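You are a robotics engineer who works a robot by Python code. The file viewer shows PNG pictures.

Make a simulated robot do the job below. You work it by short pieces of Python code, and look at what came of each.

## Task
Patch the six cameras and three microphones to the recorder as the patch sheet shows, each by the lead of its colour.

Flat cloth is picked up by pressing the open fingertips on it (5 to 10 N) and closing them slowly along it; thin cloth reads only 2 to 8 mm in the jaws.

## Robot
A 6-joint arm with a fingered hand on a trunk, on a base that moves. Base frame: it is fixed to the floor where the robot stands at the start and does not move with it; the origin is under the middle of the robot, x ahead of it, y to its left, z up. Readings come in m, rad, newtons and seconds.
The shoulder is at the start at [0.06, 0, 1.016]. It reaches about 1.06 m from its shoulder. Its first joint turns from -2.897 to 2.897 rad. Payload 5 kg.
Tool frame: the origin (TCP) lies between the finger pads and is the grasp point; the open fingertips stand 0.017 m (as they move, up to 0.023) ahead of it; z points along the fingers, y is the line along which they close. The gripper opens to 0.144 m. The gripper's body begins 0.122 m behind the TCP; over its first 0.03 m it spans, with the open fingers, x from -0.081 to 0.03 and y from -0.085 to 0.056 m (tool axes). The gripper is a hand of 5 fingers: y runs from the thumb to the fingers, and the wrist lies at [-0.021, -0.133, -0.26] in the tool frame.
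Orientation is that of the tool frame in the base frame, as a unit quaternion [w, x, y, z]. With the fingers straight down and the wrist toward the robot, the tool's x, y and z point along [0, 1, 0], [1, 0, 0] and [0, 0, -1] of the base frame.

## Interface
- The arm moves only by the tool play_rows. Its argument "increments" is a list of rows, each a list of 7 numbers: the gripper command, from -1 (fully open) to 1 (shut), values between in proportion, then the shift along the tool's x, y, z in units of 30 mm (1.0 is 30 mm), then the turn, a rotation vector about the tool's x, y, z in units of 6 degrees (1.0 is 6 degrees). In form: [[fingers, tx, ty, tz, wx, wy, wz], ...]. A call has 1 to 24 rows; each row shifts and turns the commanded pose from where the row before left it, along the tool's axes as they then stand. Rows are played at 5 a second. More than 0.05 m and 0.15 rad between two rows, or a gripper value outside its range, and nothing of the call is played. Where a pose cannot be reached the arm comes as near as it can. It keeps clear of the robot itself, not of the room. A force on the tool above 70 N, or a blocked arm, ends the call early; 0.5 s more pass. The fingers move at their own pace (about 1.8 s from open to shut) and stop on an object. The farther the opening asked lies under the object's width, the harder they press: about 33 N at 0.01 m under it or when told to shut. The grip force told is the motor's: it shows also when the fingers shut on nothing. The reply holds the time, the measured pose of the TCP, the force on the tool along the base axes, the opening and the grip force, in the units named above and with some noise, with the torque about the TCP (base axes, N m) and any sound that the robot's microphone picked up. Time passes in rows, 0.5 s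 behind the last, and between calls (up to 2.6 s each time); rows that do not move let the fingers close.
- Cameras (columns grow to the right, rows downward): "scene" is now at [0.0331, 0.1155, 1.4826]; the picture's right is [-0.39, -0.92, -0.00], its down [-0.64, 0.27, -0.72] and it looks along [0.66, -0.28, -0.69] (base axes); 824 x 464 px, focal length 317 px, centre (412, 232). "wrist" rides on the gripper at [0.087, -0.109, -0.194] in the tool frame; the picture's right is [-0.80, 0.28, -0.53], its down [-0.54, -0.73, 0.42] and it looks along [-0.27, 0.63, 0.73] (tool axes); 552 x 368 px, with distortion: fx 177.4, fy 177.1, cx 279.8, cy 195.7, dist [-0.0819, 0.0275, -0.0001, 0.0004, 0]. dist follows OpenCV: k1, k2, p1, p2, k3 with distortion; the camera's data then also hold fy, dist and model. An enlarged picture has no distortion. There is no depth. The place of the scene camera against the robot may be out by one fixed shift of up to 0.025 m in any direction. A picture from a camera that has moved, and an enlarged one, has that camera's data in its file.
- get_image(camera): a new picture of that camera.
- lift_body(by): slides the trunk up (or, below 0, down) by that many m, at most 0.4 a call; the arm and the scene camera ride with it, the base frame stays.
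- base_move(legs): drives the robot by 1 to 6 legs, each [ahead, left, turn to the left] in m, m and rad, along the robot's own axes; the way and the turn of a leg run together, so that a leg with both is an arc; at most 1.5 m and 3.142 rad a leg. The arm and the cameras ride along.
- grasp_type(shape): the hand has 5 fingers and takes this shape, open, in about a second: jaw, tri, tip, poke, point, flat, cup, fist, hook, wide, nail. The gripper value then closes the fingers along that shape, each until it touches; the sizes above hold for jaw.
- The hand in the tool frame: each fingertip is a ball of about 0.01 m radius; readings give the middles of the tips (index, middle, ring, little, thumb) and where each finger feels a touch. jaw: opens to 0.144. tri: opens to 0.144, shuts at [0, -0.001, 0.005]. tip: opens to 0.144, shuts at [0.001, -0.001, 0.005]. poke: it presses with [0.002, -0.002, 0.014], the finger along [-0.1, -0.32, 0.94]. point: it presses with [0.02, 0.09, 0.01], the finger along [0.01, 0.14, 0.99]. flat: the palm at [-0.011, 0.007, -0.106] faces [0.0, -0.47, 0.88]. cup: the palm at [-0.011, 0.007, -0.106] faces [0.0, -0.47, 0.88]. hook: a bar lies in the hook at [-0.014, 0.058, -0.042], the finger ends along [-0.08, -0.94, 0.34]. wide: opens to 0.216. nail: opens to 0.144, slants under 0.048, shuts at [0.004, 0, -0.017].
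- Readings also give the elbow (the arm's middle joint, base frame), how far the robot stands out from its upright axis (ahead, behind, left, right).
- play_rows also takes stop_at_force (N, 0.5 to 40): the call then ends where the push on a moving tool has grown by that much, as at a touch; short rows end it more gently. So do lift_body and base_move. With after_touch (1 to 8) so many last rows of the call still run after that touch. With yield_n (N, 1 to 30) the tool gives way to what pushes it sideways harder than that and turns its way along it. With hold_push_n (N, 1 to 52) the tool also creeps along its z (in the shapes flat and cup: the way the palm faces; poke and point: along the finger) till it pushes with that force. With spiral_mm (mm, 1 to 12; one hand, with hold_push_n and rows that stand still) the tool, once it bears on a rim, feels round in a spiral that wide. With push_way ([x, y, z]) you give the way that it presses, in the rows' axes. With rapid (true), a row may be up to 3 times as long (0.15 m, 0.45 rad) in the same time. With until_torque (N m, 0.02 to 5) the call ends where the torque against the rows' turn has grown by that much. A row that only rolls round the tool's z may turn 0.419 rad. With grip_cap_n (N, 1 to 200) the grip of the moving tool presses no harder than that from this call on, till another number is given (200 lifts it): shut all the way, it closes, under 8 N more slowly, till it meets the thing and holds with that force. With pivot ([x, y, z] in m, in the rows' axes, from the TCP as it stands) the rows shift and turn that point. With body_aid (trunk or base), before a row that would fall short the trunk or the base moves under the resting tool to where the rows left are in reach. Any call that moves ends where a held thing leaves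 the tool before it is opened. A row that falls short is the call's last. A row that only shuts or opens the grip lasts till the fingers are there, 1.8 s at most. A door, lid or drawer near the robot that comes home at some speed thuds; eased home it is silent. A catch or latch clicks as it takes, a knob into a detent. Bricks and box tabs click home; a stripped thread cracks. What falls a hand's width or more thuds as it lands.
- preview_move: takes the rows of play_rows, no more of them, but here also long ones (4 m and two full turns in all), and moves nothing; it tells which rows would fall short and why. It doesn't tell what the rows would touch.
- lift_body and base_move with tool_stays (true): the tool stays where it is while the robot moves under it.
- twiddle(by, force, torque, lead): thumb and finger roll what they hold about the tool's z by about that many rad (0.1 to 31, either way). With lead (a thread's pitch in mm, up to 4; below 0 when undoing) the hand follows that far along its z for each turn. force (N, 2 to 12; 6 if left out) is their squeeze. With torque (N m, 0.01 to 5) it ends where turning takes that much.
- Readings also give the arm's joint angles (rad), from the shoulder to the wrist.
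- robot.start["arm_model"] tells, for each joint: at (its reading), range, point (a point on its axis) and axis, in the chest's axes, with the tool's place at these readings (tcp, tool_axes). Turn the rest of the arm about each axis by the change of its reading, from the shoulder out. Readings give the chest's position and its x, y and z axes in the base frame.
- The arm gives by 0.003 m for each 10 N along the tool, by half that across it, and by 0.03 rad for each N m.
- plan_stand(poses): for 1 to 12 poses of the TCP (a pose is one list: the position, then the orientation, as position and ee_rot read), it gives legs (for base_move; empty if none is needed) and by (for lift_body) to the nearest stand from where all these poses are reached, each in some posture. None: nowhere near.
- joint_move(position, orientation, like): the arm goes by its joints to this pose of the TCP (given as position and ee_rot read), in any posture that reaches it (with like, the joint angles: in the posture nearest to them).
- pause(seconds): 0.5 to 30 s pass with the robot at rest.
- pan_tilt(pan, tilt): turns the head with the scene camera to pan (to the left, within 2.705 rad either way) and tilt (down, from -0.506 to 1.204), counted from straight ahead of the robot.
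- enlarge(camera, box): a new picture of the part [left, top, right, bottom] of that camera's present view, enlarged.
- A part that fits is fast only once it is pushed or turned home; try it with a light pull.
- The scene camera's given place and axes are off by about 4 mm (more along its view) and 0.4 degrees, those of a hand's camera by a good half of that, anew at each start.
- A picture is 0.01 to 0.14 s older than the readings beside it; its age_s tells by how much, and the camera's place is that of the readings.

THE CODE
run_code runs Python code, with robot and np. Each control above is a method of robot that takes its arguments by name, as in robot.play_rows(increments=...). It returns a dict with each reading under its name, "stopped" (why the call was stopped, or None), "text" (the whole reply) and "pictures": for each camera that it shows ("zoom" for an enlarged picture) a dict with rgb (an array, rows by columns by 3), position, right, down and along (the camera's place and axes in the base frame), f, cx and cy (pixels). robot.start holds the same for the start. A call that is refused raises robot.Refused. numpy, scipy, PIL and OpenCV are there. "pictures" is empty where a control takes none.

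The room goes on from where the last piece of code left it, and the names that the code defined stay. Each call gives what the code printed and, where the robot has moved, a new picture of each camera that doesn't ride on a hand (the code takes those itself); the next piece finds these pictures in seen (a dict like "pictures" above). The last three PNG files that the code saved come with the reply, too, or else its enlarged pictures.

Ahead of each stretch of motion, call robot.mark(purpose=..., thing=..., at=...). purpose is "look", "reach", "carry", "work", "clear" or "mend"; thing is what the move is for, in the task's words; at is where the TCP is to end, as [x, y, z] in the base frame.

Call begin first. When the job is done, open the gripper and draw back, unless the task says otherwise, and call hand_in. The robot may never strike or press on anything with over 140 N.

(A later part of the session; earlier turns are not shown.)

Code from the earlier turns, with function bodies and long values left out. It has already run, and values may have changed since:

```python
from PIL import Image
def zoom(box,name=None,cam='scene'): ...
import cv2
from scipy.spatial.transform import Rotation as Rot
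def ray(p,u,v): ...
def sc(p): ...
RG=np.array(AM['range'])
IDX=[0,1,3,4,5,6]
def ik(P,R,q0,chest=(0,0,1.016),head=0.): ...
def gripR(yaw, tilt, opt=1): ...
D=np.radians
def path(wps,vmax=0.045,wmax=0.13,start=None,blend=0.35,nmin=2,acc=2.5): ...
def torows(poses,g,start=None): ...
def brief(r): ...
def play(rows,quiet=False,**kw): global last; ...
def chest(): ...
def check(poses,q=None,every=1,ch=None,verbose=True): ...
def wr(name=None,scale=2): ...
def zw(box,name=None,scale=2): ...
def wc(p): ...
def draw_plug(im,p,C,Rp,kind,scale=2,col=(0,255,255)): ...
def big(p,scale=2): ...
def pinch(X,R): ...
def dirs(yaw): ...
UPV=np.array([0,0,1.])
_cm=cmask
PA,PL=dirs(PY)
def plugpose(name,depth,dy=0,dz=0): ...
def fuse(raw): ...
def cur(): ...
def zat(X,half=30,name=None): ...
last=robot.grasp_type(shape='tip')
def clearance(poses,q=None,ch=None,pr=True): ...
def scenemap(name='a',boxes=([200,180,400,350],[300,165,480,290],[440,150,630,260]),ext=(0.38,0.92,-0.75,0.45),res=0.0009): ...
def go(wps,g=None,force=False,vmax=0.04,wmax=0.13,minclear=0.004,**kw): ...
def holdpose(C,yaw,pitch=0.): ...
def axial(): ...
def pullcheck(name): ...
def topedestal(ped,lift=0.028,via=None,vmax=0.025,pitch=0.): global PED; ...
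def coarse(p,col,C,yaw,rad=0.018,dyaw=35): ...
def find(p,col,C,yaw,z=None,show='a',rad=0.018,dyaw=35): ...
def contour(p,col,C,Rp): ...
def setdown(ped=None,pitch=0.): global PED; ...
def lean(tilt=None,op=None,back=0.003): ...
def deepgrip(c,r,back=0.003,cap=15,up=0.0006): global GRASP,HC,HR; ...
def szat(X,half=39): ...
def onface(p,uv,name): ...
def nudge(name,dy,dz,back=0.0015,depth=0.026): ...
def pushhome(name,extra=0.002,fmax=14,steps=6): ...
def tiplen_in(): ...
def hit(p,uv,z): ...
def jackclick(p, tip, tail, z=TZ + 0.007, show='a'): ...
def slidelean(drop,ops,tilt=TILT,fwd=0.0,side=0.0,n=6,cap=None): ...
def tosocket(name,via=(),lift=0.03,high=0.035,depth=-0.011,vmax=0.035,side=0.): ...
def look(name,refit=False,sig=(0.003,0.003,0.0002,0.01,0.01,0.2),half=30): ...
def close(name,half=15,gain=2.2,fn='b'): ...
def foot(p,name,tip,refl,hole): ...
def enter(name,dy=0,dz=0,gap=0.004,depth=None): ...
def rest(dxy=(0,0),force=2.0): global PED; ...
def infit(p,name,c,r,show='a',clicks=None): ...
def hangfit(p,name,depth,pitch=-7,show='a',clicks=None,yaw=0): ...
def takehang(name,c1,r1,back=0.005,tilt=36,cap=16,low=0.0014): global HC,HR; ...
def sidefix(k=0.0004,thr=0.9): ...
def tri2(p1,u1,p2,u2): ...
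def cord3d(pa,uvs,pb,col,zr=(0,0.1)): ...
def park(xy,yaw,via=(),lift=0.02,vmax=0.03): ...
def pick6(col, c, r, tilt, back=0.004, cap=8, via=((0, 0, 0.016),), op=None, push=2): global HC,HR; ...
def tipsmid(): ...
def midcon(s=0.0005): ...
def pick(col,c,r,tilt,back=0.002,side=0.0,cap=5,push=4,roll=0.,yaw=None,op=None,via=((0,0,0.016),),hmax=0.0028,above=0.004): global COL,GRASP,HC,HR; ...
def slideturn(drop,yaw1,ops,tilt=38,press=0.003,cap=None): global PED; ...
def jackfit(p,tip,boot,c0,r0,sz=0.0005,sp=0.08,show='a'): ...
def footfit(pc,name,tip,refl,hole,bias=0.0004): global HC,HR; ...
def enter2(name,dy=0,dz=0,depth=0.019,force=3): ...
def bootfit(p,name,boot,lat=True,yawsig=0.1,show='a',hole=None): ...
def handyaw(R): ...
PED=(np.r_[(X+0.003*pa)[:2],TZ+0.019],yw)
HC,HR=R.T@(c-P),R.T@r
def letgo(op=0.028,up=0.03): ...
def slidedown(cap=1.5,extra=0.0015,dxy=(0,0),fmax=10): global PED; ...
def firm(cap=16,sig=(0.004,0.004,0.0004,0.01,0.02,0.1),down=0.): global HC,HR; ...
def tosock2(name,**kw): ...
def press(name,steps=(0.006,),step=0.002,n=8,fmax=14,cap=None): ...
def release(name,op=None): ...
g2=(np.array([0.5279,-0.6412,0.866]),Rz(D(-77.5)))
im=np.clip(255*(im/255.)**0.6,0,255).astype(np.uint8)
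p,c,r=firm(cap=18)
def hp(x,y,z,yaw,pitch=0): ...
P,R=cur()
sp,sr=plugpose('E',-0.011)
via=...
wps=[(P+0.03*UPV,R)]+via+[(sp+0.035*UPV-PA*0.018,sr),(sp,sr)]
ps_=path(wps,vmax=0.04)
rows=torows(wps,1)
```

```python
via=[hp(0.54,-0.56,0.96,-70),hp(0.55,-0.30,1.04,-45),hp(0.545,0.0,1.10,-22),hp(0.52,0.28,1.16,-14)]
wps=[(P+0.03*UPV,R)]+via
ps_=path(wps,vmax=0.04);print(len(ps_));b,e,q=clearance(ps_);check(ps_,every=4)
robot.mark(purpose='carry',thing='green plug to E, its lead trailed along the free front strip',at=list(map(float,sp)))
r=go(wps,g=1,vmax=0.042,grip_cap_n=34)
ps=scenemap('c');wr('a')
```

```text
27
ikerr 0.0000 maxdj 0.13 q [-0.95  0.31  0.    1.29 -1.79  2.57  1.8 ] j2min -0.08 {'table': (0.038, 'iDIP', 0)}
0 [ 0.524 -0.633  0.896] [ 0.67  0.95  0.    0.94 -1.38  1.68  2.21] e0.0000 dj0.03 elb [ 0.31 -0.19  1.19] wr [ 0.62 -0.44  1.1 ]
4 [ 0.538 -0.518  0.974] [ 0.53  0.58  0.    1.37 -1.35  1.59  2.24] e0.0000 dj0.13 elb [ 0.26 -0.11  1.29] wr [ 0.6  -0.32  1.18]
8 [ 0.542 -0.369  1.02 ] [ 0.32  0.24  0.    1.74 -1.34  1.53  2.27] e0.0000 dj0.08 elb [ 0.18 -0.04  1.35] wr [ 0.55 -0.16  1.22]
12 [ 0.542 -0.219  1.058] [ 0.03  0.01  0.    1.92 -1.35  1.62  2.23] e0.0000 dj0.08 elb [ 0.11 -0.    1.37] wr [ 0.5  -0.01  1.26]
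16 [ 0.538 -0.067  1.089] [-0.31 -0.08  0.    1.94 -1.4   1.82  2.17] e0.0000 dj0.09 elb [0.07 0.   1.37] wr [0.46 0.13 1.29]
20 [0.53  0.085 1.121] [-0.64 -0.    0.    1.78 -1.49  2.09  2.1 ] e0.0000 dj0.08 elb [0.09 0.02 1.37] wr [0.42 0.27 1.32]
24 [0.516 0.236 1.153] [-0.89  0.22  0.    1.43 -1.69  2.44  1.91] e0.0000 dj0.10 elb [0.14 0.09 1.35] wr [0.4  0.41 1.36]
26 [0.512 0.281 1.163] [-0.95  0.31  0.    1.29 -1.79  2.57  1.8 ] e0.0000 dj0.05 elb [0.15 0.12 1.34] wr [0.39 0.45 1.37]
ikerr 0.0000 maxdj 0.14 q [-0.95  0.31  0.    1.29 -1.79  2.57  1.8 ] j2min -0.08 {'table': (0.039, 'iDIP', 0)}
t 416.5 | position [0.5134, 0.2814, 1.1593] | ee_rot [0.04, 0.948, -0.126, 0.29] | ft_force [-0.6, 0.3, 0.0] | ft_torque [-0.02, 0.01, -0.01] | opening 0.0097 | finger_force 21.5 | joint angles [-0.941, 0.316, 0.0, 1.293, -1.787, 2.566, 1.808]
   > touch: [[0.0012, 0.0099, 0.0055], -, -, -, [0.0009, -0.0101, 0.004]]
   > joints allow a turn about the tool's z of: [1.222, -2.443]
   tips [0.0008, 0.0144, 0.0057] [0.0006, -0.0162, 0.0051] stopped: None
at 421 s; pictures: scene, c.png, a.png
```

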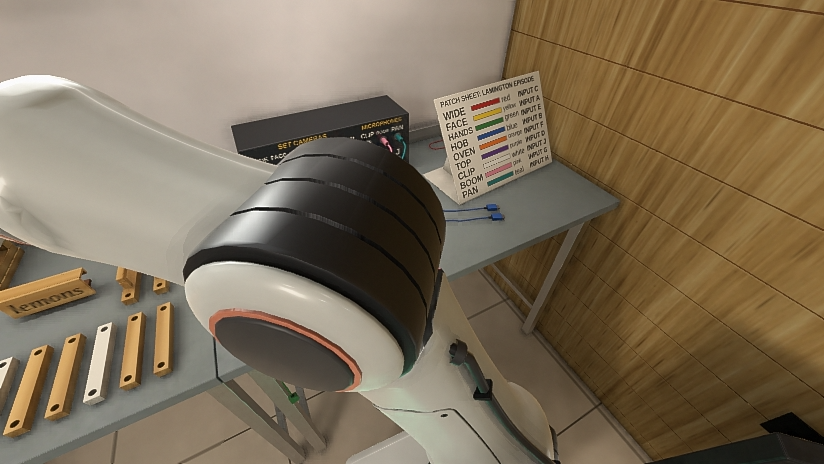

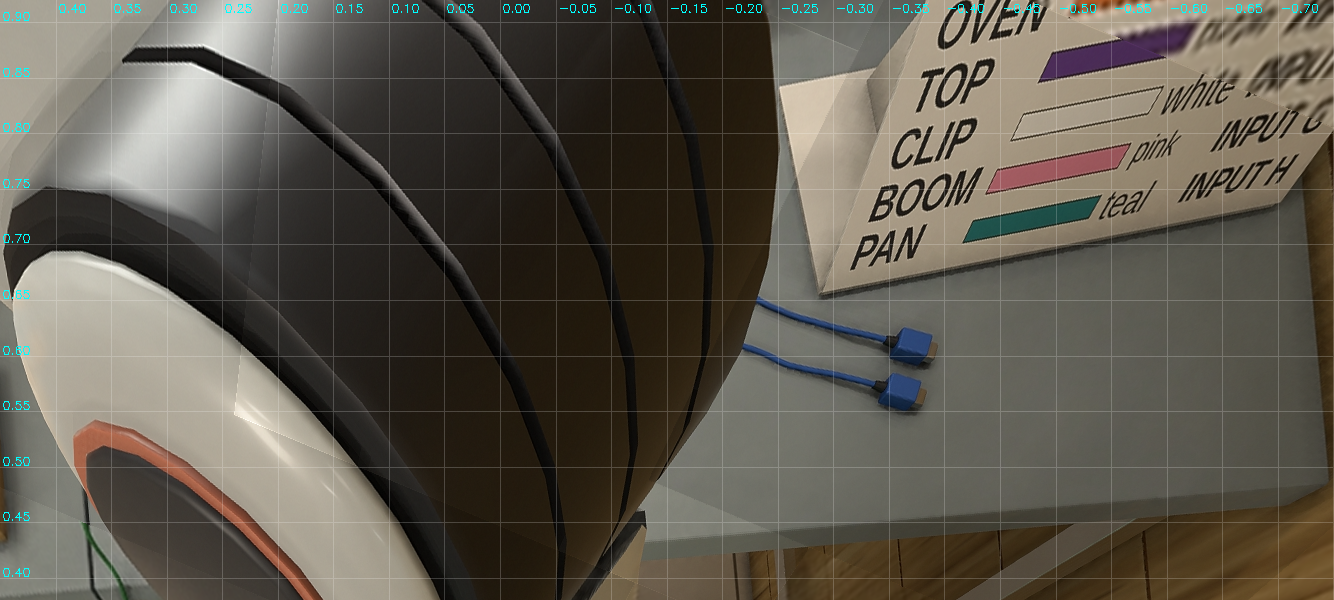

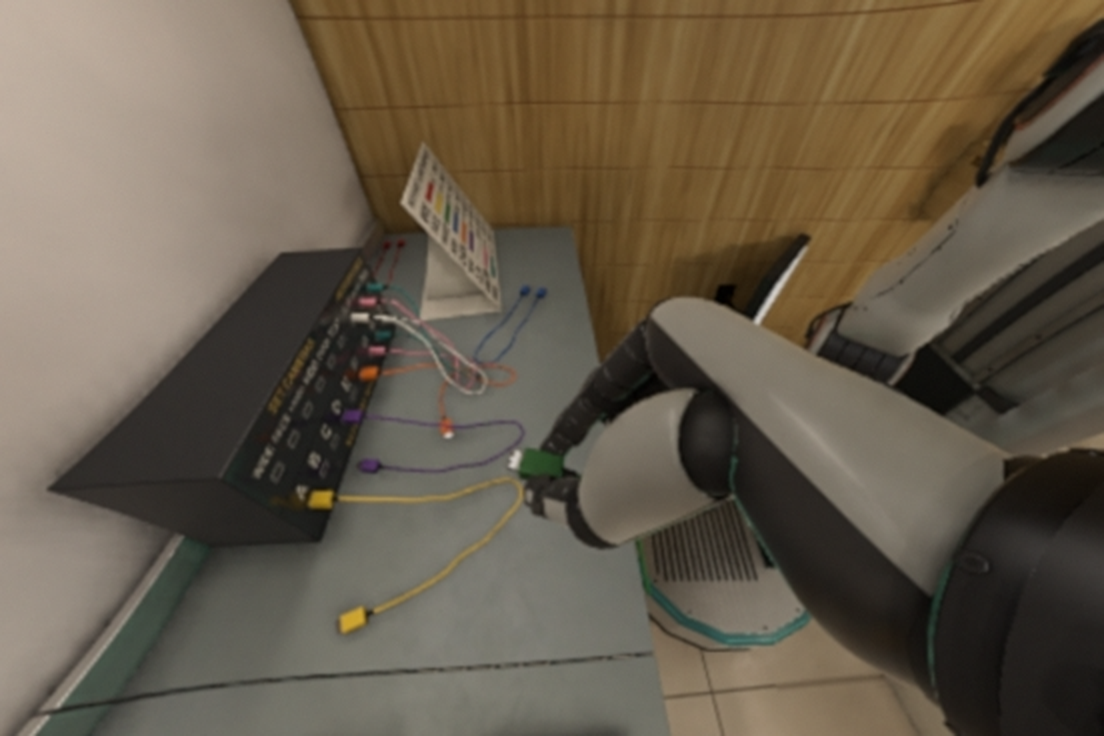

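```python
s=sc(robot.get_image(camera='scene')['pictures']['scene'])
pz=sc(zoom([200,340,400,452]));Image.fromarray(big(pz)).save('a.png')
o,d=ray(s,293,398)
for z in (0.55,0.6,0.65,0.7): print(z,(o+d*(z-o[2])/d[2]).round(3))
print(last['text'])
P,R=cur();print(P+R@HC,Rot.from_matrix(R@HR).as_euler('ZYX',degrees=True))
p=zat(P+R@HC,40);im=big(p);draw_plug(im,p,P+R@HC,R@HR,'h');Image.fromarray(im).save('b.png')
```

```text
0.55 [0.435 0.304 0.55 ]
0.6 [0.414 0.294 0.6  ]
0.65 [0.392 0.284 0.65 ]
0.7 [0.37  0.275 0.7  ]
t: 416.5
position: [0.5134, 0.2814, 1.1593]
ee_rot: [0.04, 0.948, -0.126, 0.29]
ft_force: [-0.6, 0.3, 0.0]
ft_torque: [-0.02, 0.01, -0.01]
opening: 0.0097
finger_force: 21.5
shape: tip
fingertips: [[0.0008, 0.0144, 0.0057], [-0.0121, -0.0033, -0.084], [-0.0344, -0.005, -0.0927], [-0.0532, -0.008, -0.1001], [0.0006, -0.0162, 0.0051]]
touch: [[0.0012, 0.0099, 0.0055], -, -, -, [0.0009, -0.0101, 0.004]]
joint angles: [-0.941, 0.316, 0.0, 1.293, -1.787, 2.566, 1.808]
elbow: [0.1435, 0.1178, 1.3394]
joints allow a turn about the tool's z of: [1.222, -2.443]
trunk travel left (down, up): [-0.425, 0.165]
robot x, y, heading: [-0.0025, -0.002, -0.002]
stands out: [0.537, 0.319, 0.507, 0.319]
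chest position: [0.0008, 0.001, 1.0147]
chest axes: [[1.0, 0.0, -0.0006], [0.0, 1.0, -0.0015], [0.0006, 0.0015, 1.0]]
head pan, tilt: [-0.401, 0.766]
[0.5217 0.2799 1.1563] [-14.0292   0.0111  -0.4417]
at 422 s; pictures: a.png, b.png
```

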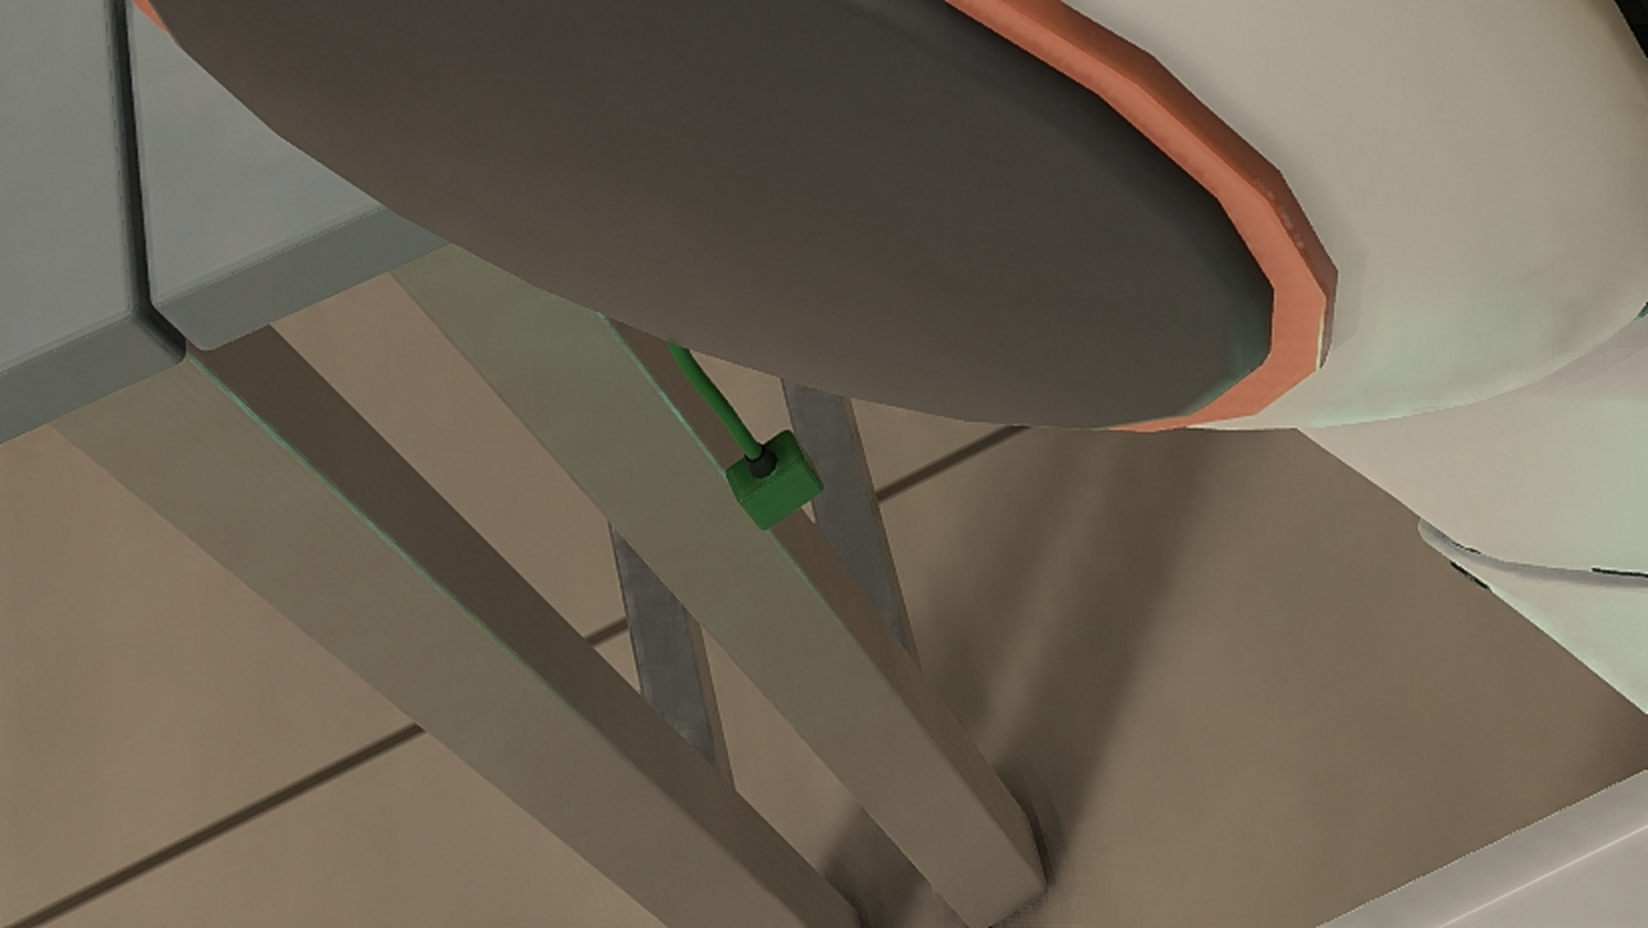

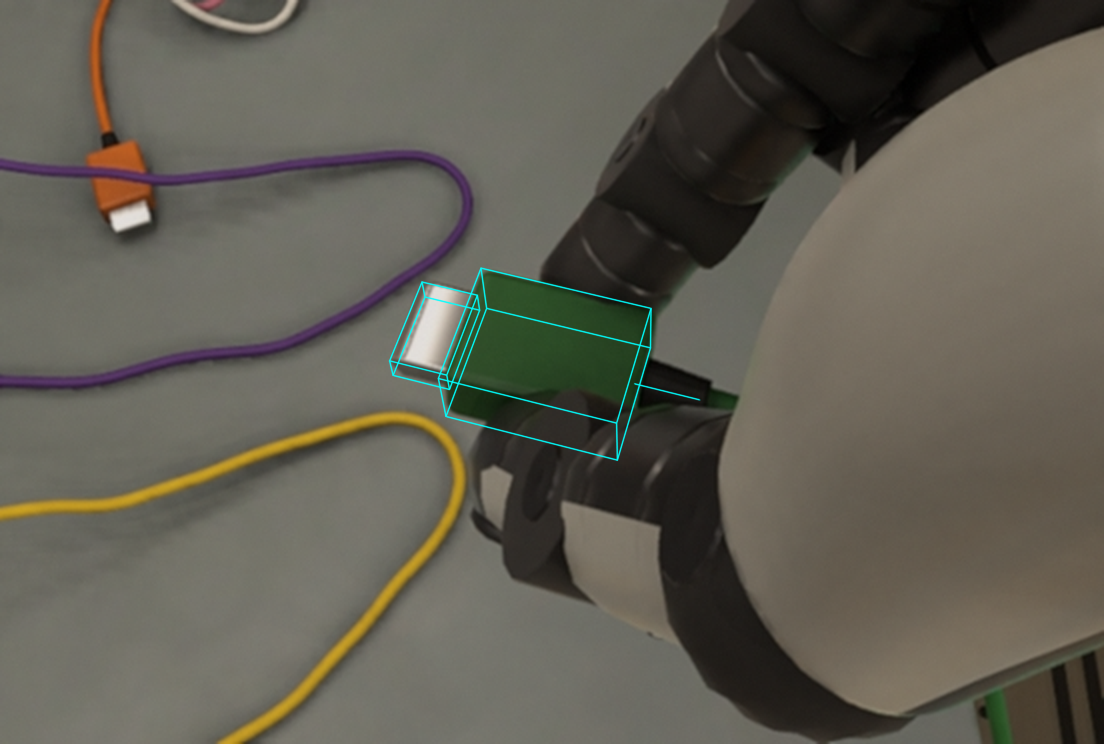

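```python
ch0=chest();ch1=(ch0[0]+[0,0,0.16],ch0[1])
s1=hp(0.45,0.27,1.235,-14)
ps_=path([s1],vmax=0.03);b,e,q=clearance(ps_);check(ps_,every=9)
print(robot.preview_move(increments=torows([s1],1))['text'])
st=(s1[0]+[0,0,0.16],s1[1])
for yw,pt in((-30,0),(-40,-8),(-45,-15)):
    wp=[hp(0.56,0.23,1.395,yw,pt),hp(0.57,0.12,1.28,yw-5,pt*0.6),hp(0.58,0.0,1.16,-25),hp(0.72,0.0,1.02,0),(sp+0.035*UPV-PA*0.018,sr),(sp,sr)]
    ps_=path(wp,start=st,vmax=0.03);print(yw,pt);clearance(ps_,q=q,ch=ch1)
check(ps_,q=q,ch=ch1,every=3)
# reach map for lean at the panel with the trunk up
q0=np.array([-0.23,0.59,0,1.48,-1.29,1.05,2.26])
for chh in (ch0,ch1):
  for X in ([0.705,0.04],[0.765,0.35],[0.52,0.28]):
    for t in (10,25,36):
        out=[];qq=q0
        for yw in range(0,121,10):
            q2,e,_=ik(*pinch(np.r_[X,0.875],gripR(D(yw),D(t))),qq,*chh);dj=np.abs(q2-qq).max();qq=q2;out.append('%s'%('x' if e>0.002 else '%.1f'%dj))
        print(round(chh[0][2],2),X,t,' '.join(out[1:]),qq.round(2))
```

```text
ikerr 0.0189 maxdj 0.12 q [-1.04  0.14  0.    1.34 -2.06  2.86  1.53] j2min 0.14 {}
0 [0.506 0.281 1.167] [-0.95  0.3   0.    1.29 -1.82  2.6   1.77] e0.0000 dj0.04 elb [0.14 0.12 1.34] wr [0.38 0.45 1.37]
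5 [0.442 0.271 1.238] [-1.04  0.14  0.    1.34 -2.06  2.86  1.53] e0.0189 dj0.02 elb [0.11 0.08 1.36] wr [0.31 0.43 1.43]
would fall short: row 1 (row 1: joint 5 at its end (1 is at the shoulder); short by 0.037 m and 0.0 rad; the last pose is in reach with the trunk moved by 0.05 m; with body_aid the robot looks for a place from which the rows are in reach)
fingertips at the last pose, as now bent (base frame): [[0.442, 0.256, 1.234], [0.387, 0.289, 1.3], [0.363, 0.298, 1.295], [0.346, 0.305, 1.291], [0.448, 0.287, 1.235]]
-30 0
ikerr 0.0328 maxdj 0.19 q [-0.22  0.84  0.    1.51 -1.47  0.9   2.62] j2min 0.15 {'panel': (0.028, 'itip', 28)}
-40 -8
ikerr 0.0524 maxdj 0.20 q [-0.22  0.84  0.    1.51 -1.47  0.9   2.62] j2min 0.16 {'panel': (0.028, 'itip', 28)}
-45 -15
ikerr 0.0615 maxdj 0.25 q [-0.22  0.84  0.    1.51 -1.47  0.9   2.62] j2min 0.16 {'panel': (0.028, 'itip', 29)}
0 [0.451 0.268 1.398] [-1.02  0.16  0.    1.33 -2.07  2.86  1.56] e0.0226 dj0.03 elb [0.11 0.08 1.52] wr [0.32 0.43 1.59]
3 [0.517 0.247 1.396] [-0.89  0.31  0.    1.24 -2.14  2.86  1.76] e0.0526 dj0.07 elb [0.15 0.11 1.5 ] wr [0.41 0.43 1.55]
6 [0.556 0.207 1.365] [-0.78  0.39  0.    1.21 -2.11  2.86  1.9 ] e0.0548 dj0.04 elb [0.18 0.12 1.49] wr [0.47 0.41 1.51]
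9 [0.562 0.146 1.303] [-0.68  0.42  0.    1.27 -2.03  2.86  1.92] e0.0157 dj0.03 elb [0.2  0.11 1.48] wr [0.52 0.37 1.47]
12 [0.567 0.085 1.241] [-0.58  0.32  0.    1.52 -1.61  2.36  2.26] e0.0000 dj0.21 elb [0.18 0.08 1.5 ] wr [0.52 0.31 1.43]
15 [0.574 0.025 1.181] [-0.48  0.17  0.    1.83 -1.39  1.85  2.4 ] e0.0000 dj0.15 elb [0.15 0.05 1.52] wr [0.49 0.23 1.38]
18 [0.615 0.002 1.12 ] [-0.38  0.2   0.    1.94 -1.33  1.47  2.47] e0.0000 dj0.11 elb [0.16 0.04 1.51] wr [0.5  0.18 1.32]
21 [0.677 0.    1.058] [-0.31  0.34  0.    1.93 -1.38  1.17  2.56] e0.0000 dj0.10 elb [0.21 0.05 1.5 ] wr [0.53 0.15 1.26]
24 [0.743 0.004 1.001] [-0.25  0.53  0.    1.81 -1.44  0.98  2.62] e0.0000 dj0.07 elb [0.27 0.05 1.46] wr [0.58 0.14 1.21]
27 [0.811 0.015 0.949] [-0.23  0.75  0.    1.58 -1.46  0.91  2.6 ] e0.0000 dj0.08 elb [0.32 0.06 1.41] wr [0.64 0.14 1.15]
29 [0.828 0.016 0.919] [-0.22  0.84  0.    1.51 -1.47  0.9   2.62] e0.0000 dj0.03 elb [0.34 0.07 1.38] wr [0.66 0.14 1.12]
1.01 [0.705, 0.04] 10 0.2 0.2 0.2 0.2 0.2 0.3 0.4 0.6 0.6 0.4 0.3 0.2 [ 0.15  0.48  0.    1.63  0.57  0.87 -1.37]
1.01 [0.705, 0.04] 25 0.2 0.2 0.2 0.2 0.3 1.2 1.1 0.3 0.2 0.2 0.2 0.2 [ 0.23  0.62  0.    1.48  0.58  1.17 -1.43]
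1.01 [0.705, 0.04] 36 0.2 0.2 0.2 0.3 x 1.1 0.3 0.2 0.2 0.2 0.2 0.2 [ 0.28  0.74  0.    1.36 -1.78 -1.38  2.48]
1.01 [0.765, 0.35] 10 x 0.4 0.3 0.2 0.2 0.2 0.2 0.2 0.3 0.4 0.4 0.4 [-0.34  0.74  0.    1.22  0.26  0.71 -0.59]
1.01 [0.765, 0.35] 25 0.3 0.2 0.2 0.2 0.2 0.2 0.3 0.6 0.7 0.5 0.3 0.2 [-0.25  0.81  0.    1.16  0.57  0.87 -0.84]
1.01 [0.765, 0.35] 36 0.3 0.2 0.2 0.2 0.2 0.2 0.4 1.1 0.3 0.2 0.2 0.2 [-0.19  0.89  0.    1.11 -1.88 -1.02  2.74]
1.01 [0.52, 0.28] 10 0.1 0.1 0.1 0.2 0.2 0.2 0.2 0.2 0.3 0.6 0.9 0.6 [-0.38  0.08  0.    2.18  0.66  0.38 -0.83]
1.01 [0.52, 0.28] 25 0.2 0.2 0.2 0.2 0.2 0.2 0.2 0.2 0.6 0.3 0.2 0.2 [-0.23  0.16  0.    2.16 -1.79 -0.65  2.2 ]
1.01 [0.52, 0.28] 36 0.2 0.2 0.2 0.2 0.2 0.2 x x 1.2 0.3 0.2 0.2 [-0.14  0.25  0.    2.13 -1.59 -0.87  2.17]
1.17 [0.705, 0.04] 10 0.2 0.2 0.2 0.2 0.2 0.2 0.4 1.5 0.8 0.2 0.2 0.2 [ 0.15  0.74  0.    1.67 -1.86 -0.67  1.78]
1.17 [0.705, 0.04] 25 0.2 0.2 0.2 x x x x 1.5 0.3 0.2 0.2 0.2 [ 0.23  0.88  0.    1.49 -1.81 -0.99  2.02]
1.17 [0.705, 0.04] 36 x x x x x x 1.6 0.3 0.3 0.2 0.2 0.2 [ 0.28  1.    0.    1.34 -1.73 -1.23  2.2 ]
1.17 [0.765, 0.35] 10 x 0.5 0.2 0.2 0.2 0.2 0.2 0.2 0.4 0.7 0.7 0.4 [-0.34  0.95  0.    1.26  0.59  0.45 -0.82]
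1.17 [0.765, 0.35] 25 0.3 0.2 0.2 0.2 0.2 0.2 0.2 0.2 0.2 0.2 0.2 0.2 [-0.25  1.04  0.    1.17 -1.92 -0.7   2.41]
1.17 [0.765, 0.35] 36 0.2 0.2 0.2 0.2 0.2 x x 1.7 0.6 0.4 0.2 0.2 [-0.19  1.13  0.    1.08 -1.73 -0.89  2.43]
1.17 [0.52, 0.28] 10 0.1 0.1 0.1 0.1 0.1 0.1 0.2 0.3 0.4 x x x [-0.53  0.41  0.    2.2  -2.86  0.07  2.93]
1.17 [0.52, 0.28] 25 0.1 0.1 0.1 0.2 x x x x x x 1.7 0.3 [-0.23  0.53  0.    2.17 -1.16 -0.62  1.46]
1.17 [0.52, 0.28] 36 x x x x x x x x x 1.7 0.3 0.3 [-0.14  0.63  0.    2.11 -1.2  -0.85  1.63]
at 422 s; pictures: scene
```

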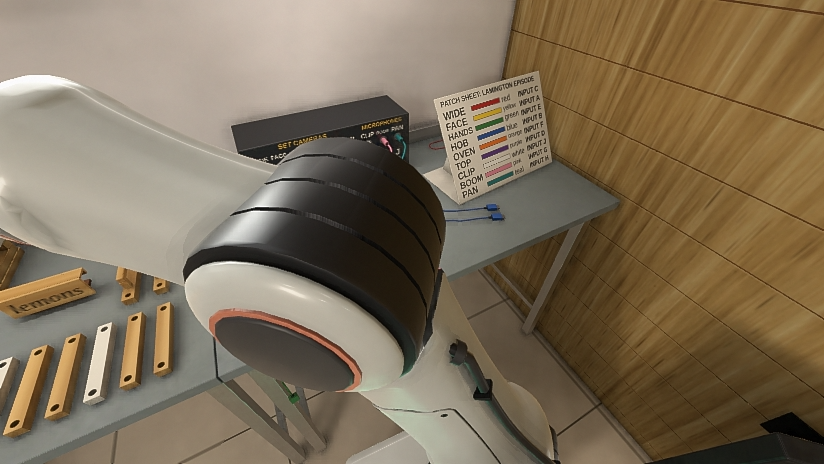

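```python
print(RG.round(2))
qn=np.array(last['joint angles'])
def marg(q): return float(np.minimum(q-RG[:,0],RG[:,1]-q)[IDX].min())
for X in ([0.47,0.26,1.40],[0.55,0.24,1.41],[0.55,0.0,1.41],[0.56,-0.2,1.41]):
    print(X)
    for pt in (0,-15,-30,-45):
        out=[]
        for yw in (-45,-30,-15,0,15,30,45,60,75,90):
            q,e,_=ik(*hp(*X,yw,pt),qn,*ch1);out.append('   x ' if e>0.002 else '%5.2f'%marg(q))
        print('  pitch',pt,' '.join(out))
```

```text
[[-2.86  2.86]
 [-1.47  2.06]
 [ 0.    0.  ]
 [ 0.03  2.57]
 [-2.86  2.86]
 [-2.86  2.86]
 [-3.    3.  ]]
[0.47, 0.26, 1.4]
  pitch 0    x     x     x   0.34  0.71  0.83  0.73  0.67  0.66  0.70
  pitch -15    x     x   0.05  0.53  0.74  0.60  0.50  0.45  0.46  0.53
  pitch -30    x     x   0.17  0.60  0.54  0.38  0.28  0.24  0.27  0.37
  pitch -45    x     x   0.16  0.38  0.23  0.15  0.09  0.05    x   0.22
[0.55, 0.24, 1.41]
  pitch 0    x     x     x   0.52  0.88  0.95  0.86  0.81  0.83  0.89
  pitch -15    x     x   0.32  0.74  0.84  0.70  0.61  0.58  0.63  0.73
  pitch -30    x     x   0.44  0.61  0.54  0.47  0.38  0.37  0.44  0.58
  pitch -45    x     x   0.46  0.29  0.15  0.05    x   0.19  0.04  0.44
[0.55, 0.0, 1.41]
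  pitch 0    x   0.38  0.74  0.86  0.76  0.71  0.70  0.75  0.84  0.97
  pitch -15  0.12  0.57  0.76  0.61  0.52  0.48  0.51  0.59  0.72  0.89
  pitch -30  0.24  0.66  0.55  0.40  0.30  0.27  0.32  0.43  0.59  0.79
  pitch -45  0.24  0.37  0.24  0.16  0.11  0.08    x     x   0.46  0.68
[0.56, -0.2, 1.41]
  pitch 0  0.59  0.94  0.92  0.83  0.80  0.82  0.89  1.02  1.19  0.95
  pitch -15  0.81  0.79  0.66  0.59  0.58  0.63  0.74  0.91  1.12  0.83
  pitch -30  0.59  0.53  0.43  0.36  0.37  0.45  0.60  0.79  1.04  0.73
  pitch -45  0.26  0.13  0.04    x   0.19  0.01    x     x     x     x
at 422 s; pictures: none, as the robot has not moved
```

```python
s1=hp(0.45,0.25,1.245,8)
ps_=path([s1],vmax=0.025);b,e,q=clearance(ps_);check(ps_,every=9)
print(robot.preview_move(increments=torows([s1],1))['text'])
st=(s1[0]+[0,0,0.16],s1[1])
wp=[hp(0.50,0.05,1.42,38),hp(0.56,-0.15,1.42,62)]
ps_=path(wp,start=st,vmax=0.02);b,e,q2=clearance(ps_,q=q,ch=ch1);check(ps_,q=q,ch=ch1,every=4)
wp2=[hp(0.585,-0.06,1.31,55),hp(0.60,0.07,1.22,30),hp(0.66,0.07,1.20,10)]
ps_=path(wp2,start=wp[-1],vmax=0.02);b,e,q3=clearance(ps_,q=q2,ch=ch1);check(ps_,q=q2,ch=ch1,every=3)
for dz in (-0.06,-0.12,-0.18):
  chh=(ch0[0]+[0,0,dz],ch0[1])
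  print(dz,'E',ik(sp,sr,q0,*chh)[0].round(2),'OVEN',ik(*plugpose('OVEN',0.009),q0,*chh)[0].round(2),'WIDE',ik(*plugpose('WIDE',0.009),q0,*chh)[0].round(2))
  for X in ([0.705,0.04],[0.765,0.35]):
    for t in (28,36):
        out=[];qq=q0
        for yw in range(0,111,10):
            q2_,e,_=ik(*pinch(np.r_[X,0.875],gripR(D(yw),D(t))),qq,*chh);dj=np.abs(q2_-qq).max();qq=q2_;out.append('%s'%('x' if e>0.002 else '%.1f'%dj))
        print('   ',X,t,' '.join(out[1:]),qq.round(2))
```

```text
ikerr 0.0000 maxdj 0.08 q [-1.06 -0.09  0.    1.55 -1.73  2.36  1.65] j2min -0.09 {}
0 [0.507 0.279 1.166] [-0.95  0.28  0.    1.32 -1.78  2.54  1.8 ] e0.0000 dj0.03 elb [0.14 0.11 1.34] wr [0.38 0.45 1.37]
6 [0.442 0.248 1.248] [-1.06 -0.09  0.    1.55 -1.73  2.36  1.65] e0.0000 dj0.03 elb [0.06 0.01 1.37] wr [0.26 0.36 1.45]
every row is in reach
fingertips at the last pose, as now bent (base frame): [[0.448, 0.234, 1.243], [0.384, 0.244, 1.31], [0.359, 0.244, 1.304], [0.341, 0.244, 1.301], [0.442, 0.265, 1.245]]
ikerr 0.0000 maxdj 0.17 q [ 0.67 -0.16  0.    1.59  0.26  1.34 -0.43] j2min -0.58 {}
0 [0.444 0.241 1.409] [-1.04 -0.12  0.    1.58 -1.7   2.32  1.66] e0.0000 dj0.04 elb [0.06 0.   1.53] wr [0.26 0.35 1.61]
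4 [0.462 0.168 1.414] [-0.86 -0.35  0.    1.78 -1.47  1.94  1.61] e0.0000 dj0.10 elb [ 0.01 -0.06  1.52] wr [0.27 0.24 1.62]
8 [0.482 0.092 1.419] [-0.52 -0.53  0.    1.89 -1.12  1.51  1.37] e0.0000 dj0.11 elb [-0.07 -0.07  1.5 ] wr [0.27 0.13 1.62]
12 [0.503 0.016 1.423] [-0.04 -0.57  0.    1.91 -0.56  1.17  0.85] e0.0000 dj0.16 elb [-0.1  -0.01  1.49] wr [0.29 0.01 1.63]
16 [ 0.526 -0.06   1.423] [ 0.37 -0.45  0.    1.83 -0.04  1.12  0.19] e0.0000 dj0.16 elb [-0.05  0.04  1.51] wr [ 0.32 -0.1   1.63]
20 [ 0.55  -0.135  1.423] [ 0.62 -0.23  0.    1.66  0.22  1.28 -0.32] e0.0000 dj0.11 elb [0.02 0.03 1.53] wr [ 0.35 -0.2   1.63]
22 [ 0.557 -0.158  1.423] [ 0.67 -0.16  0.    1.59  0.26  1.34 -0.43] e0.0000 dj0.04 elb [0.05 0.01 1.53] wr [ 0.36 -0.24  1.63]
ikerr 0.0000 maxdj 0.28 q [-0.4   0.03  0.    1.93 -1.27  1.2   2.14] j2min -0.38 {}
0 [ 0.558 -0.153  1.417] [ 0.65 -0.17  0.    1.62  0.26  1.31 -0.41] e0.0000 dj0.03 elb [0.04 0.02 1.53] wr [ 0.36 -0.23  1.62]
3 [ 0.567 -0.118  1.374] [ 0.55 -0.25  0.    1.79  0.27  1.11 -0.26] e0.0000 dj0.07 elb [0.02 0.03 1.53] wr [ 0.37 -0.19  1.58]
6 [ 0.577 -0.079  1.33 ] [ 0.41 -0.31  0.    1.95  0.24  0.89 -0.04] e0.0000 dj0.09 elb [-0.    0.03  1.52] wr [ 0.37 -0.13  1.53]
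9 [ 0.584 -0.035  1.291] [ 0.21 -0.36  0.    2.09 -0.02  0.68  0.46] e0.0000 dj0.21 elb [-0.03  0.02  1.52] wr [ 0.38 -0.07  1.5 ]
12 [0.588 0.015 1.258] [-0.05 -0.37  0.    2.17 -0.6   0.65  1.26] e0.0000 dj0.26 elb [-0.03 -0.    1.52] wr [0.38 0.02 1.46]
15 [0.597 0.06  1.225] [-0.29 -0.27  0.    2.17 -1.06  0.85  1.85] e0.0000 dj0.16 elb [ 0.01 -0.01  1.53] wr [0.39 0.1  1.43]
18 [0.644 0.068 1.206] [-0.39 -0.01  0.    1.97 -1.25  1.15  2.12] e0.0000 dj0.09 elb [0.09 0.02 1.53] wr [0.46 0.16 1.41]
19 [0.652 0.068 1.203] [-0.4   0.03  0.    1.93 -1.27  1.2   2.14] e0.0000 dj0.05 elb [0.11 0.02 1.53] wr [0.47 0.17 1.41]
-0.06 E [-0.22  0.54  0.    1.41 -1.24  1.13  2.1 ] OVEN [-0.22  0.55  0.    1.19 -1.19  1.28  1.86] WIDE [-0.5   0.75  0.    0.88 -1.34  1.65  1.83]
    [0.705, 0.04] 28 0.2 0.2 0.2 0.2 0.5 1.0 0.7 0.3 0.2 0.2 0.2 [ 0.25  0.49  0.    1.54  0.61  1.12 -1.23]
    [0.705, 0.04] 36 0.2 0.2 0.2 0.2 1.2 1.5 0.2 0.2 0.2 0.2 0.2 [ 0.29  0.57  0.    1.49 -1.8  -1.26  2.57]
    [0.765, 0.35] 28 0.3 0.2 0.2 0.2 0.2 0.2 0.4 0.6 0.6 0.4 0.3 [-0.26  0.68  0.    1.25  0.54  0.79 -0.59]
    [0.765, 0.35] 36 0.3 0.2 0.2 0.2 0.2 0.2 0.6 1.1 0.5 0.3 0.2 [-0.22  0.71  0.    1.25  0.72  0.86 -0.73]
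-0.12 E [-0.22  0.5   0.    1.33 -1.21  1.23  1.95] OVEN [-0.22  0.55  0.    1.05 -1.19  1.41  1.7 ] WIDE [-0.5   0.79  0.    0.66 -1.39  1.81  1.63]
    [0.705, 0.04] 28 0.2 0.2 0.2 0.3 0.5 0.7 0.6 0.4 0.3 0.2 0.2 [ 0.25  0.44  0.    1.47  0.51  1.22 -1.14]
    [0.705, 0.04] 36 0.2 0.2 0.2 0.3 0.9 1.0 0.4 0.2 0.2 0.2 0.2 [ 0.29  0.51  0.    1.42  0.57  1.34 -1.19]
    [0.765, 0.35] 28 0.4 0.3 0.2 0.2 0.2 0.2 0.3 0.5 0.5 0.4 0.3 [-0.26  0.64  0.    1.16  0.42  0.91 -0.5 ]
    [0.765, 0.35] 36 0.3 0.3 0.2 0.2 0.2 0.3 0.5 0.7 0.5 0.3 0.2 [-0.22  0.66  0.    1.18  0.6   0.95 -0.62]
-0.18 E [-0.22  0.48  0.    1.2  -1.19  1.34  1.79] OVEN [-0.22  0.59  0.    0.84 -1.21  1.56  1.52] WIDE [-0.5   0.97  0.    0.21 -1.52  2.07  1.29]
    [0.705, 0.04] 28 0.2 0.2 0.2 0.3 0.4 0.5 0.5 0.4 0.3 0.2 0.2 [ 0.25  0.41  0.    1.37  0.42  1.33 -1.07]
    [0.705, 0.04] 36 0.2 0.2 0.2 0.4 0.6 0.7 0.4 0.3 0.2 0.2 0.2 [ 0.29  0.47  0.    1.33  0.49  1.44 -1.11]
    [0.765, 0.35] 28 x x x x x x x x x x x [-0.26  1.17  0.    0.03 -0.05  1.68 -0.42]
    [0.765, 0.35] 36 0.3 0.3 0.2 0.2 0.2 0.3 0.5 0.5 0.4 0.3 0.2 [-0.22  0.64  0.    1.07  0.48  1.06 -0.53]
at 422 s; pictures: scene
```

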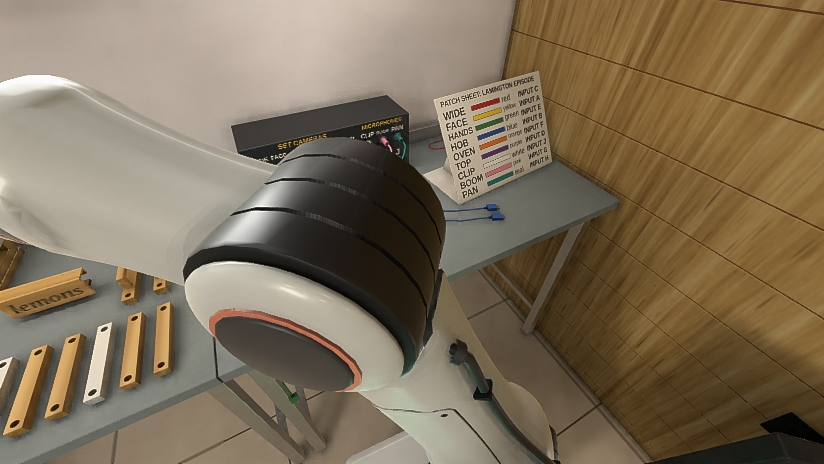

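```python
wp=[hp(0.56,0.15,1.42,10),hp(0.595,-0.02,1.42,20),hp(0.585,-0.17,1.42,40)]
ps_=path(wp,start=st,vmax=0.02);b,e,q2=clearance(ps_,q=q,ch=ch1)
robot.mark(purpose='mend',thing='free end of the green lead, lifted back over the table',at=list(map(float,wp[-1][0])))
r=go([s1],g=1,vmax=0.022,quiet=True);print(r['stopped'],last['ft_force'],last['finger_force'])
last=robot.lift_body(by=0.16);brief(last)
s=sc(robot.get_image(camera='scene')['pictures']['scene']);wr('a')
```

```text
ikerr 0.0000 maxdj 0.16 q [ 0.52 -0.24  0.    1.66 -0.03  1.06  0.22] j2min -0.33 {}
ikerr 0.0000 maxdj 0.08 q [-1.06 -0.09  0.    1.55 -1.73  2.36  1.65] j2min -0.09 {}
None [-0.3, -1.2, -0.2] 14.5
t 426.4 | position [0.4409, 0.2497, 1.4078] | ee_rot [-0.018, 0.955, 0.056, 0.291] | ft_force [-0.3, 0.2, -0.3] | ft_torque [0.02, -0.01, 0.05] | opening 0.0098 | finger_force 14.7 | joint angles [-1.058, -0.084, 0.0, 1.546, -1.738, 2.379, 1.642]
   > touch: [[0.0017, 0.0089, 0.0052], -, -, -, [0.0011, -0.0108, 0.005]]
   tips [0.0011, 0.0136, 0.0055] [0.0004, -0.0178, 0.0041] stopped: None
at 428 s; pictures: scene, a.png
```

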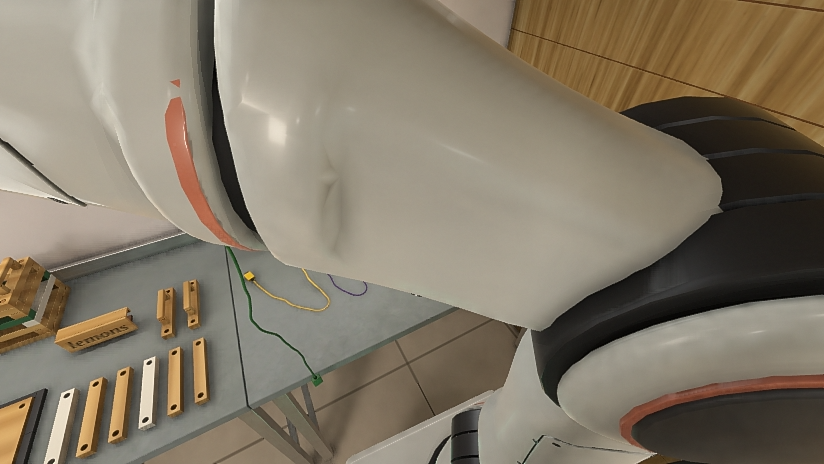

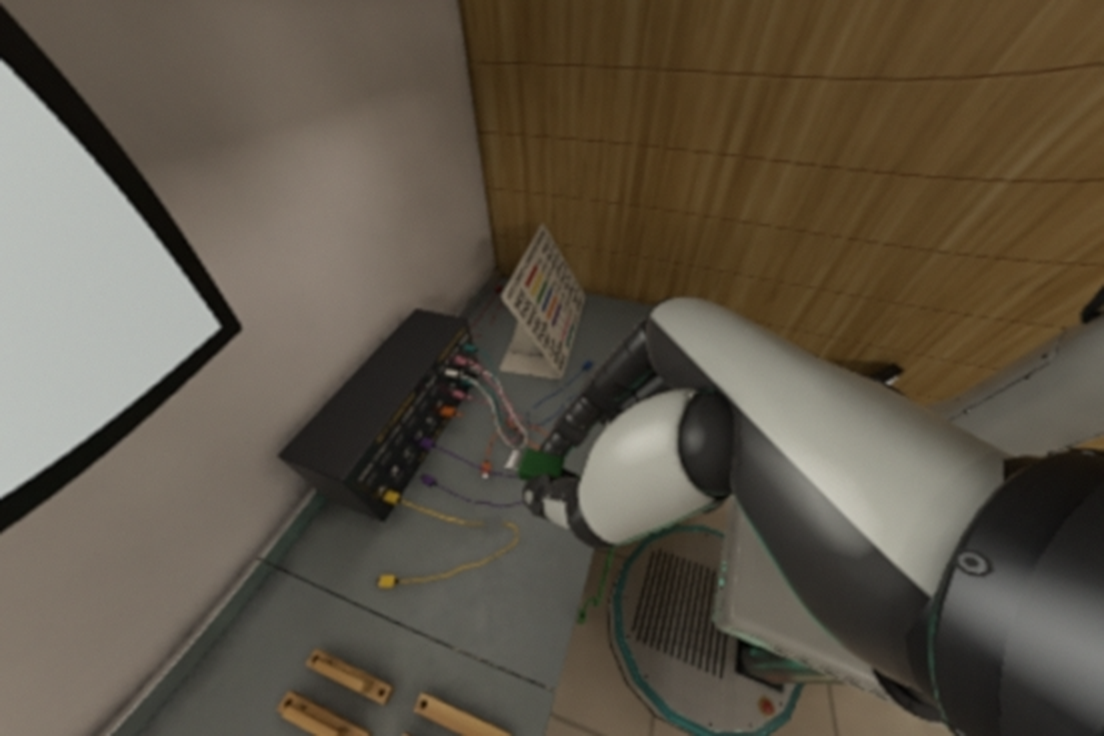

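```python
pa_=sc(zoom([317-50,380-30,317+50,380+26]));Image.fromarray(big(pa_)).save('a.png')
pb_=wc(fuse(zw([291-45,308-30,291+45,308+30],None)));Image.fromarray(big(pb_)).save('b.png')
def blob(p,col):
    m=_cm(big(p),col).astype(np.uint8);d=cv2.distanceTransform(m,cv2.DIST_L2,5);d=cv2.GaussianBlur(d,(0,0),3);v,u=np.unravel_index(d.argmax(),d.shape);return (u,v)
ua,ub=blob(pa_,'green'),blob(pb_,'green');print(ua,ub,tri2(pa_,ua,pb_,ub));P,R=cur();print(P+R@HC)
```

```text
(np.int64(659), np.int64(555)) (np.int64(598), np.int64(348)) (array([0.3805, 0.2376, 0.8771]), np.float64(0.0005148357784004228))
[0.4484 0.2516 1.4049]
at 430 s; pictures: a.png, b.png
```

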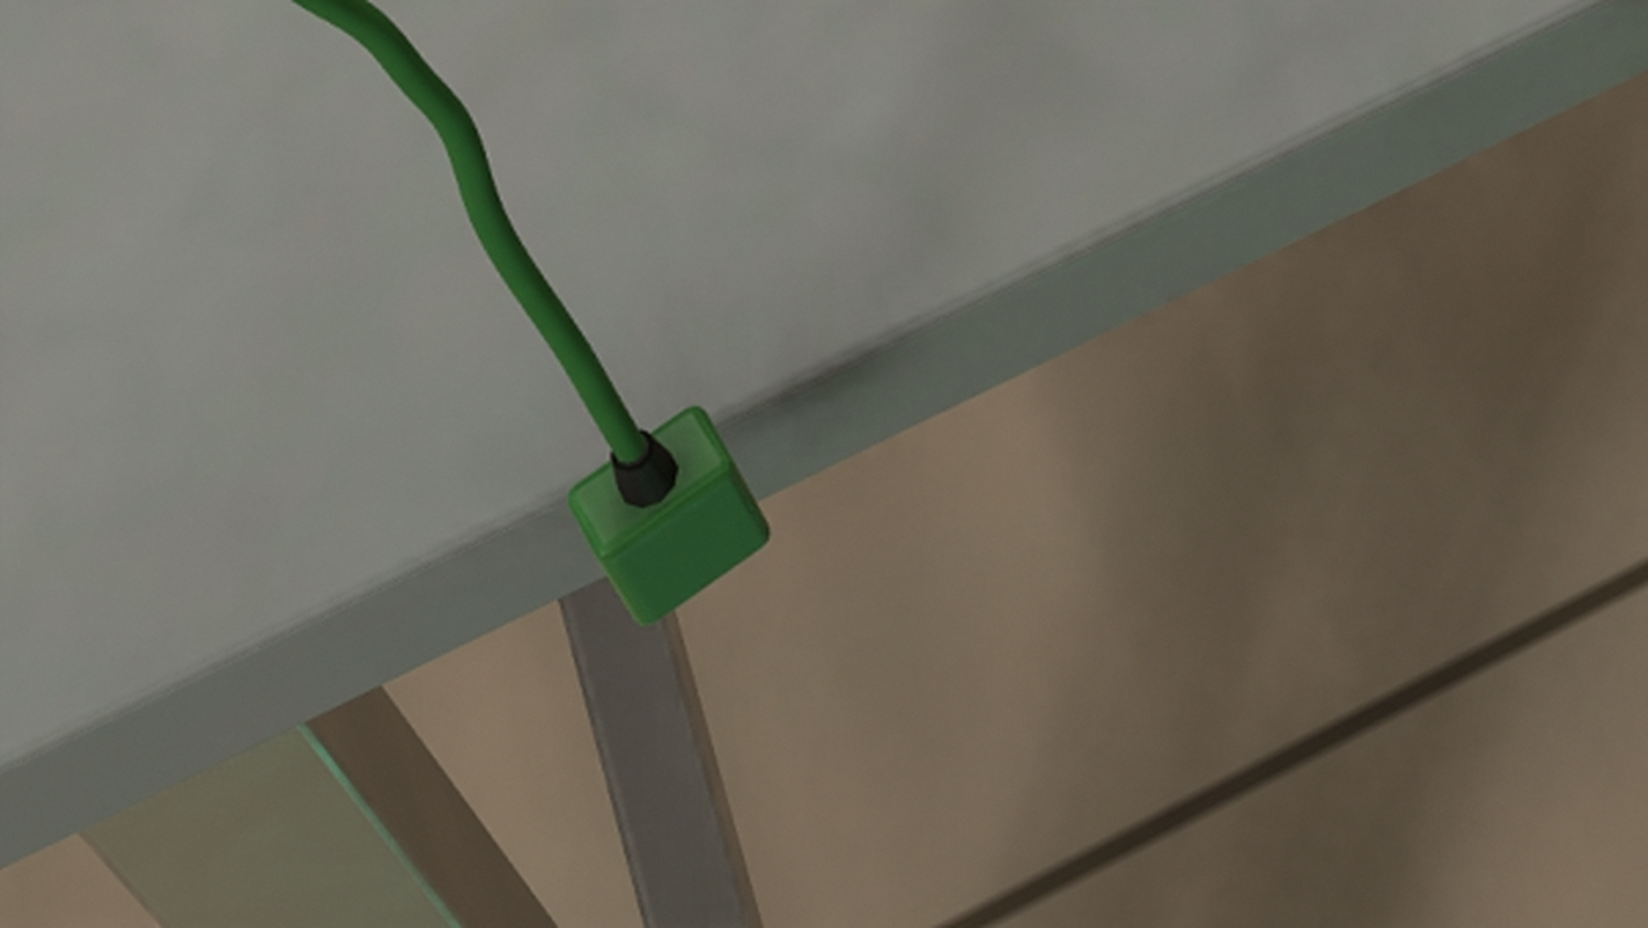

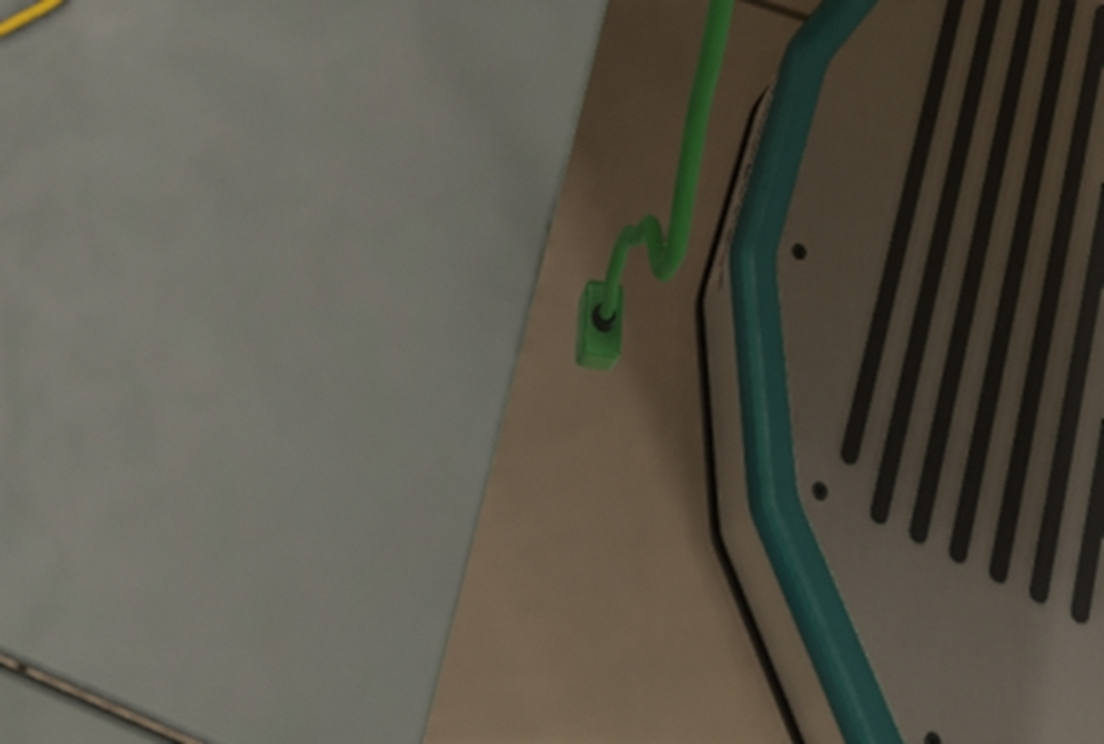

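```python
wp=[hp(0.465,0.235,1.44,11),hp(0.56,0.13,1.45,13),hp(0.595,-0.02,1.45,22),hp(0.585,-0.165,1.435,42)]
ps_=path(wp,vmax=0.024,acc=4);b,e,q2=clearance(ps_);print(len(ps_))
t=robot.preview_move(increments=torows(ps_,1)[:24])['text'];print(t.split('\n')[0])
if t.startswith('every row'):
    r=play(torows(ps_,1));wr('a')
```

```text
ikerr 0.0000 maxdj 0.19 q [ 0.53 -0.22  0.    1.6  -0.02  1.13  0.17] j2min -0.31 {}
24
every row is in reach
t 435.7 | position [0.5795, -0.1724, 1.4347] | ee_rot [-0.105, 0.896, 0.333, 0.276] | ft_force [0.5, 0.5, -0.5] | ft_torque [0.04, -0.02, 0.02] | opening 0.0089 | finger_force 19.9 | joint angles [0.527, -0.218, 0.0, 1.609, -0.012, 1.114, 0.168]
   > touch: [[0.0012, 0.0086, 0.0049], -, -, -, [0.0002, -0.0116, 0.0043]]
   > joints allow a turn about the tool's z of: [1.396, -2.269]
   tips [0.0011, 0.0136, 0.0055] [0.0013, -0.016, 0.004] stopped: None
at 437 s; pictures: scene, a.png
```

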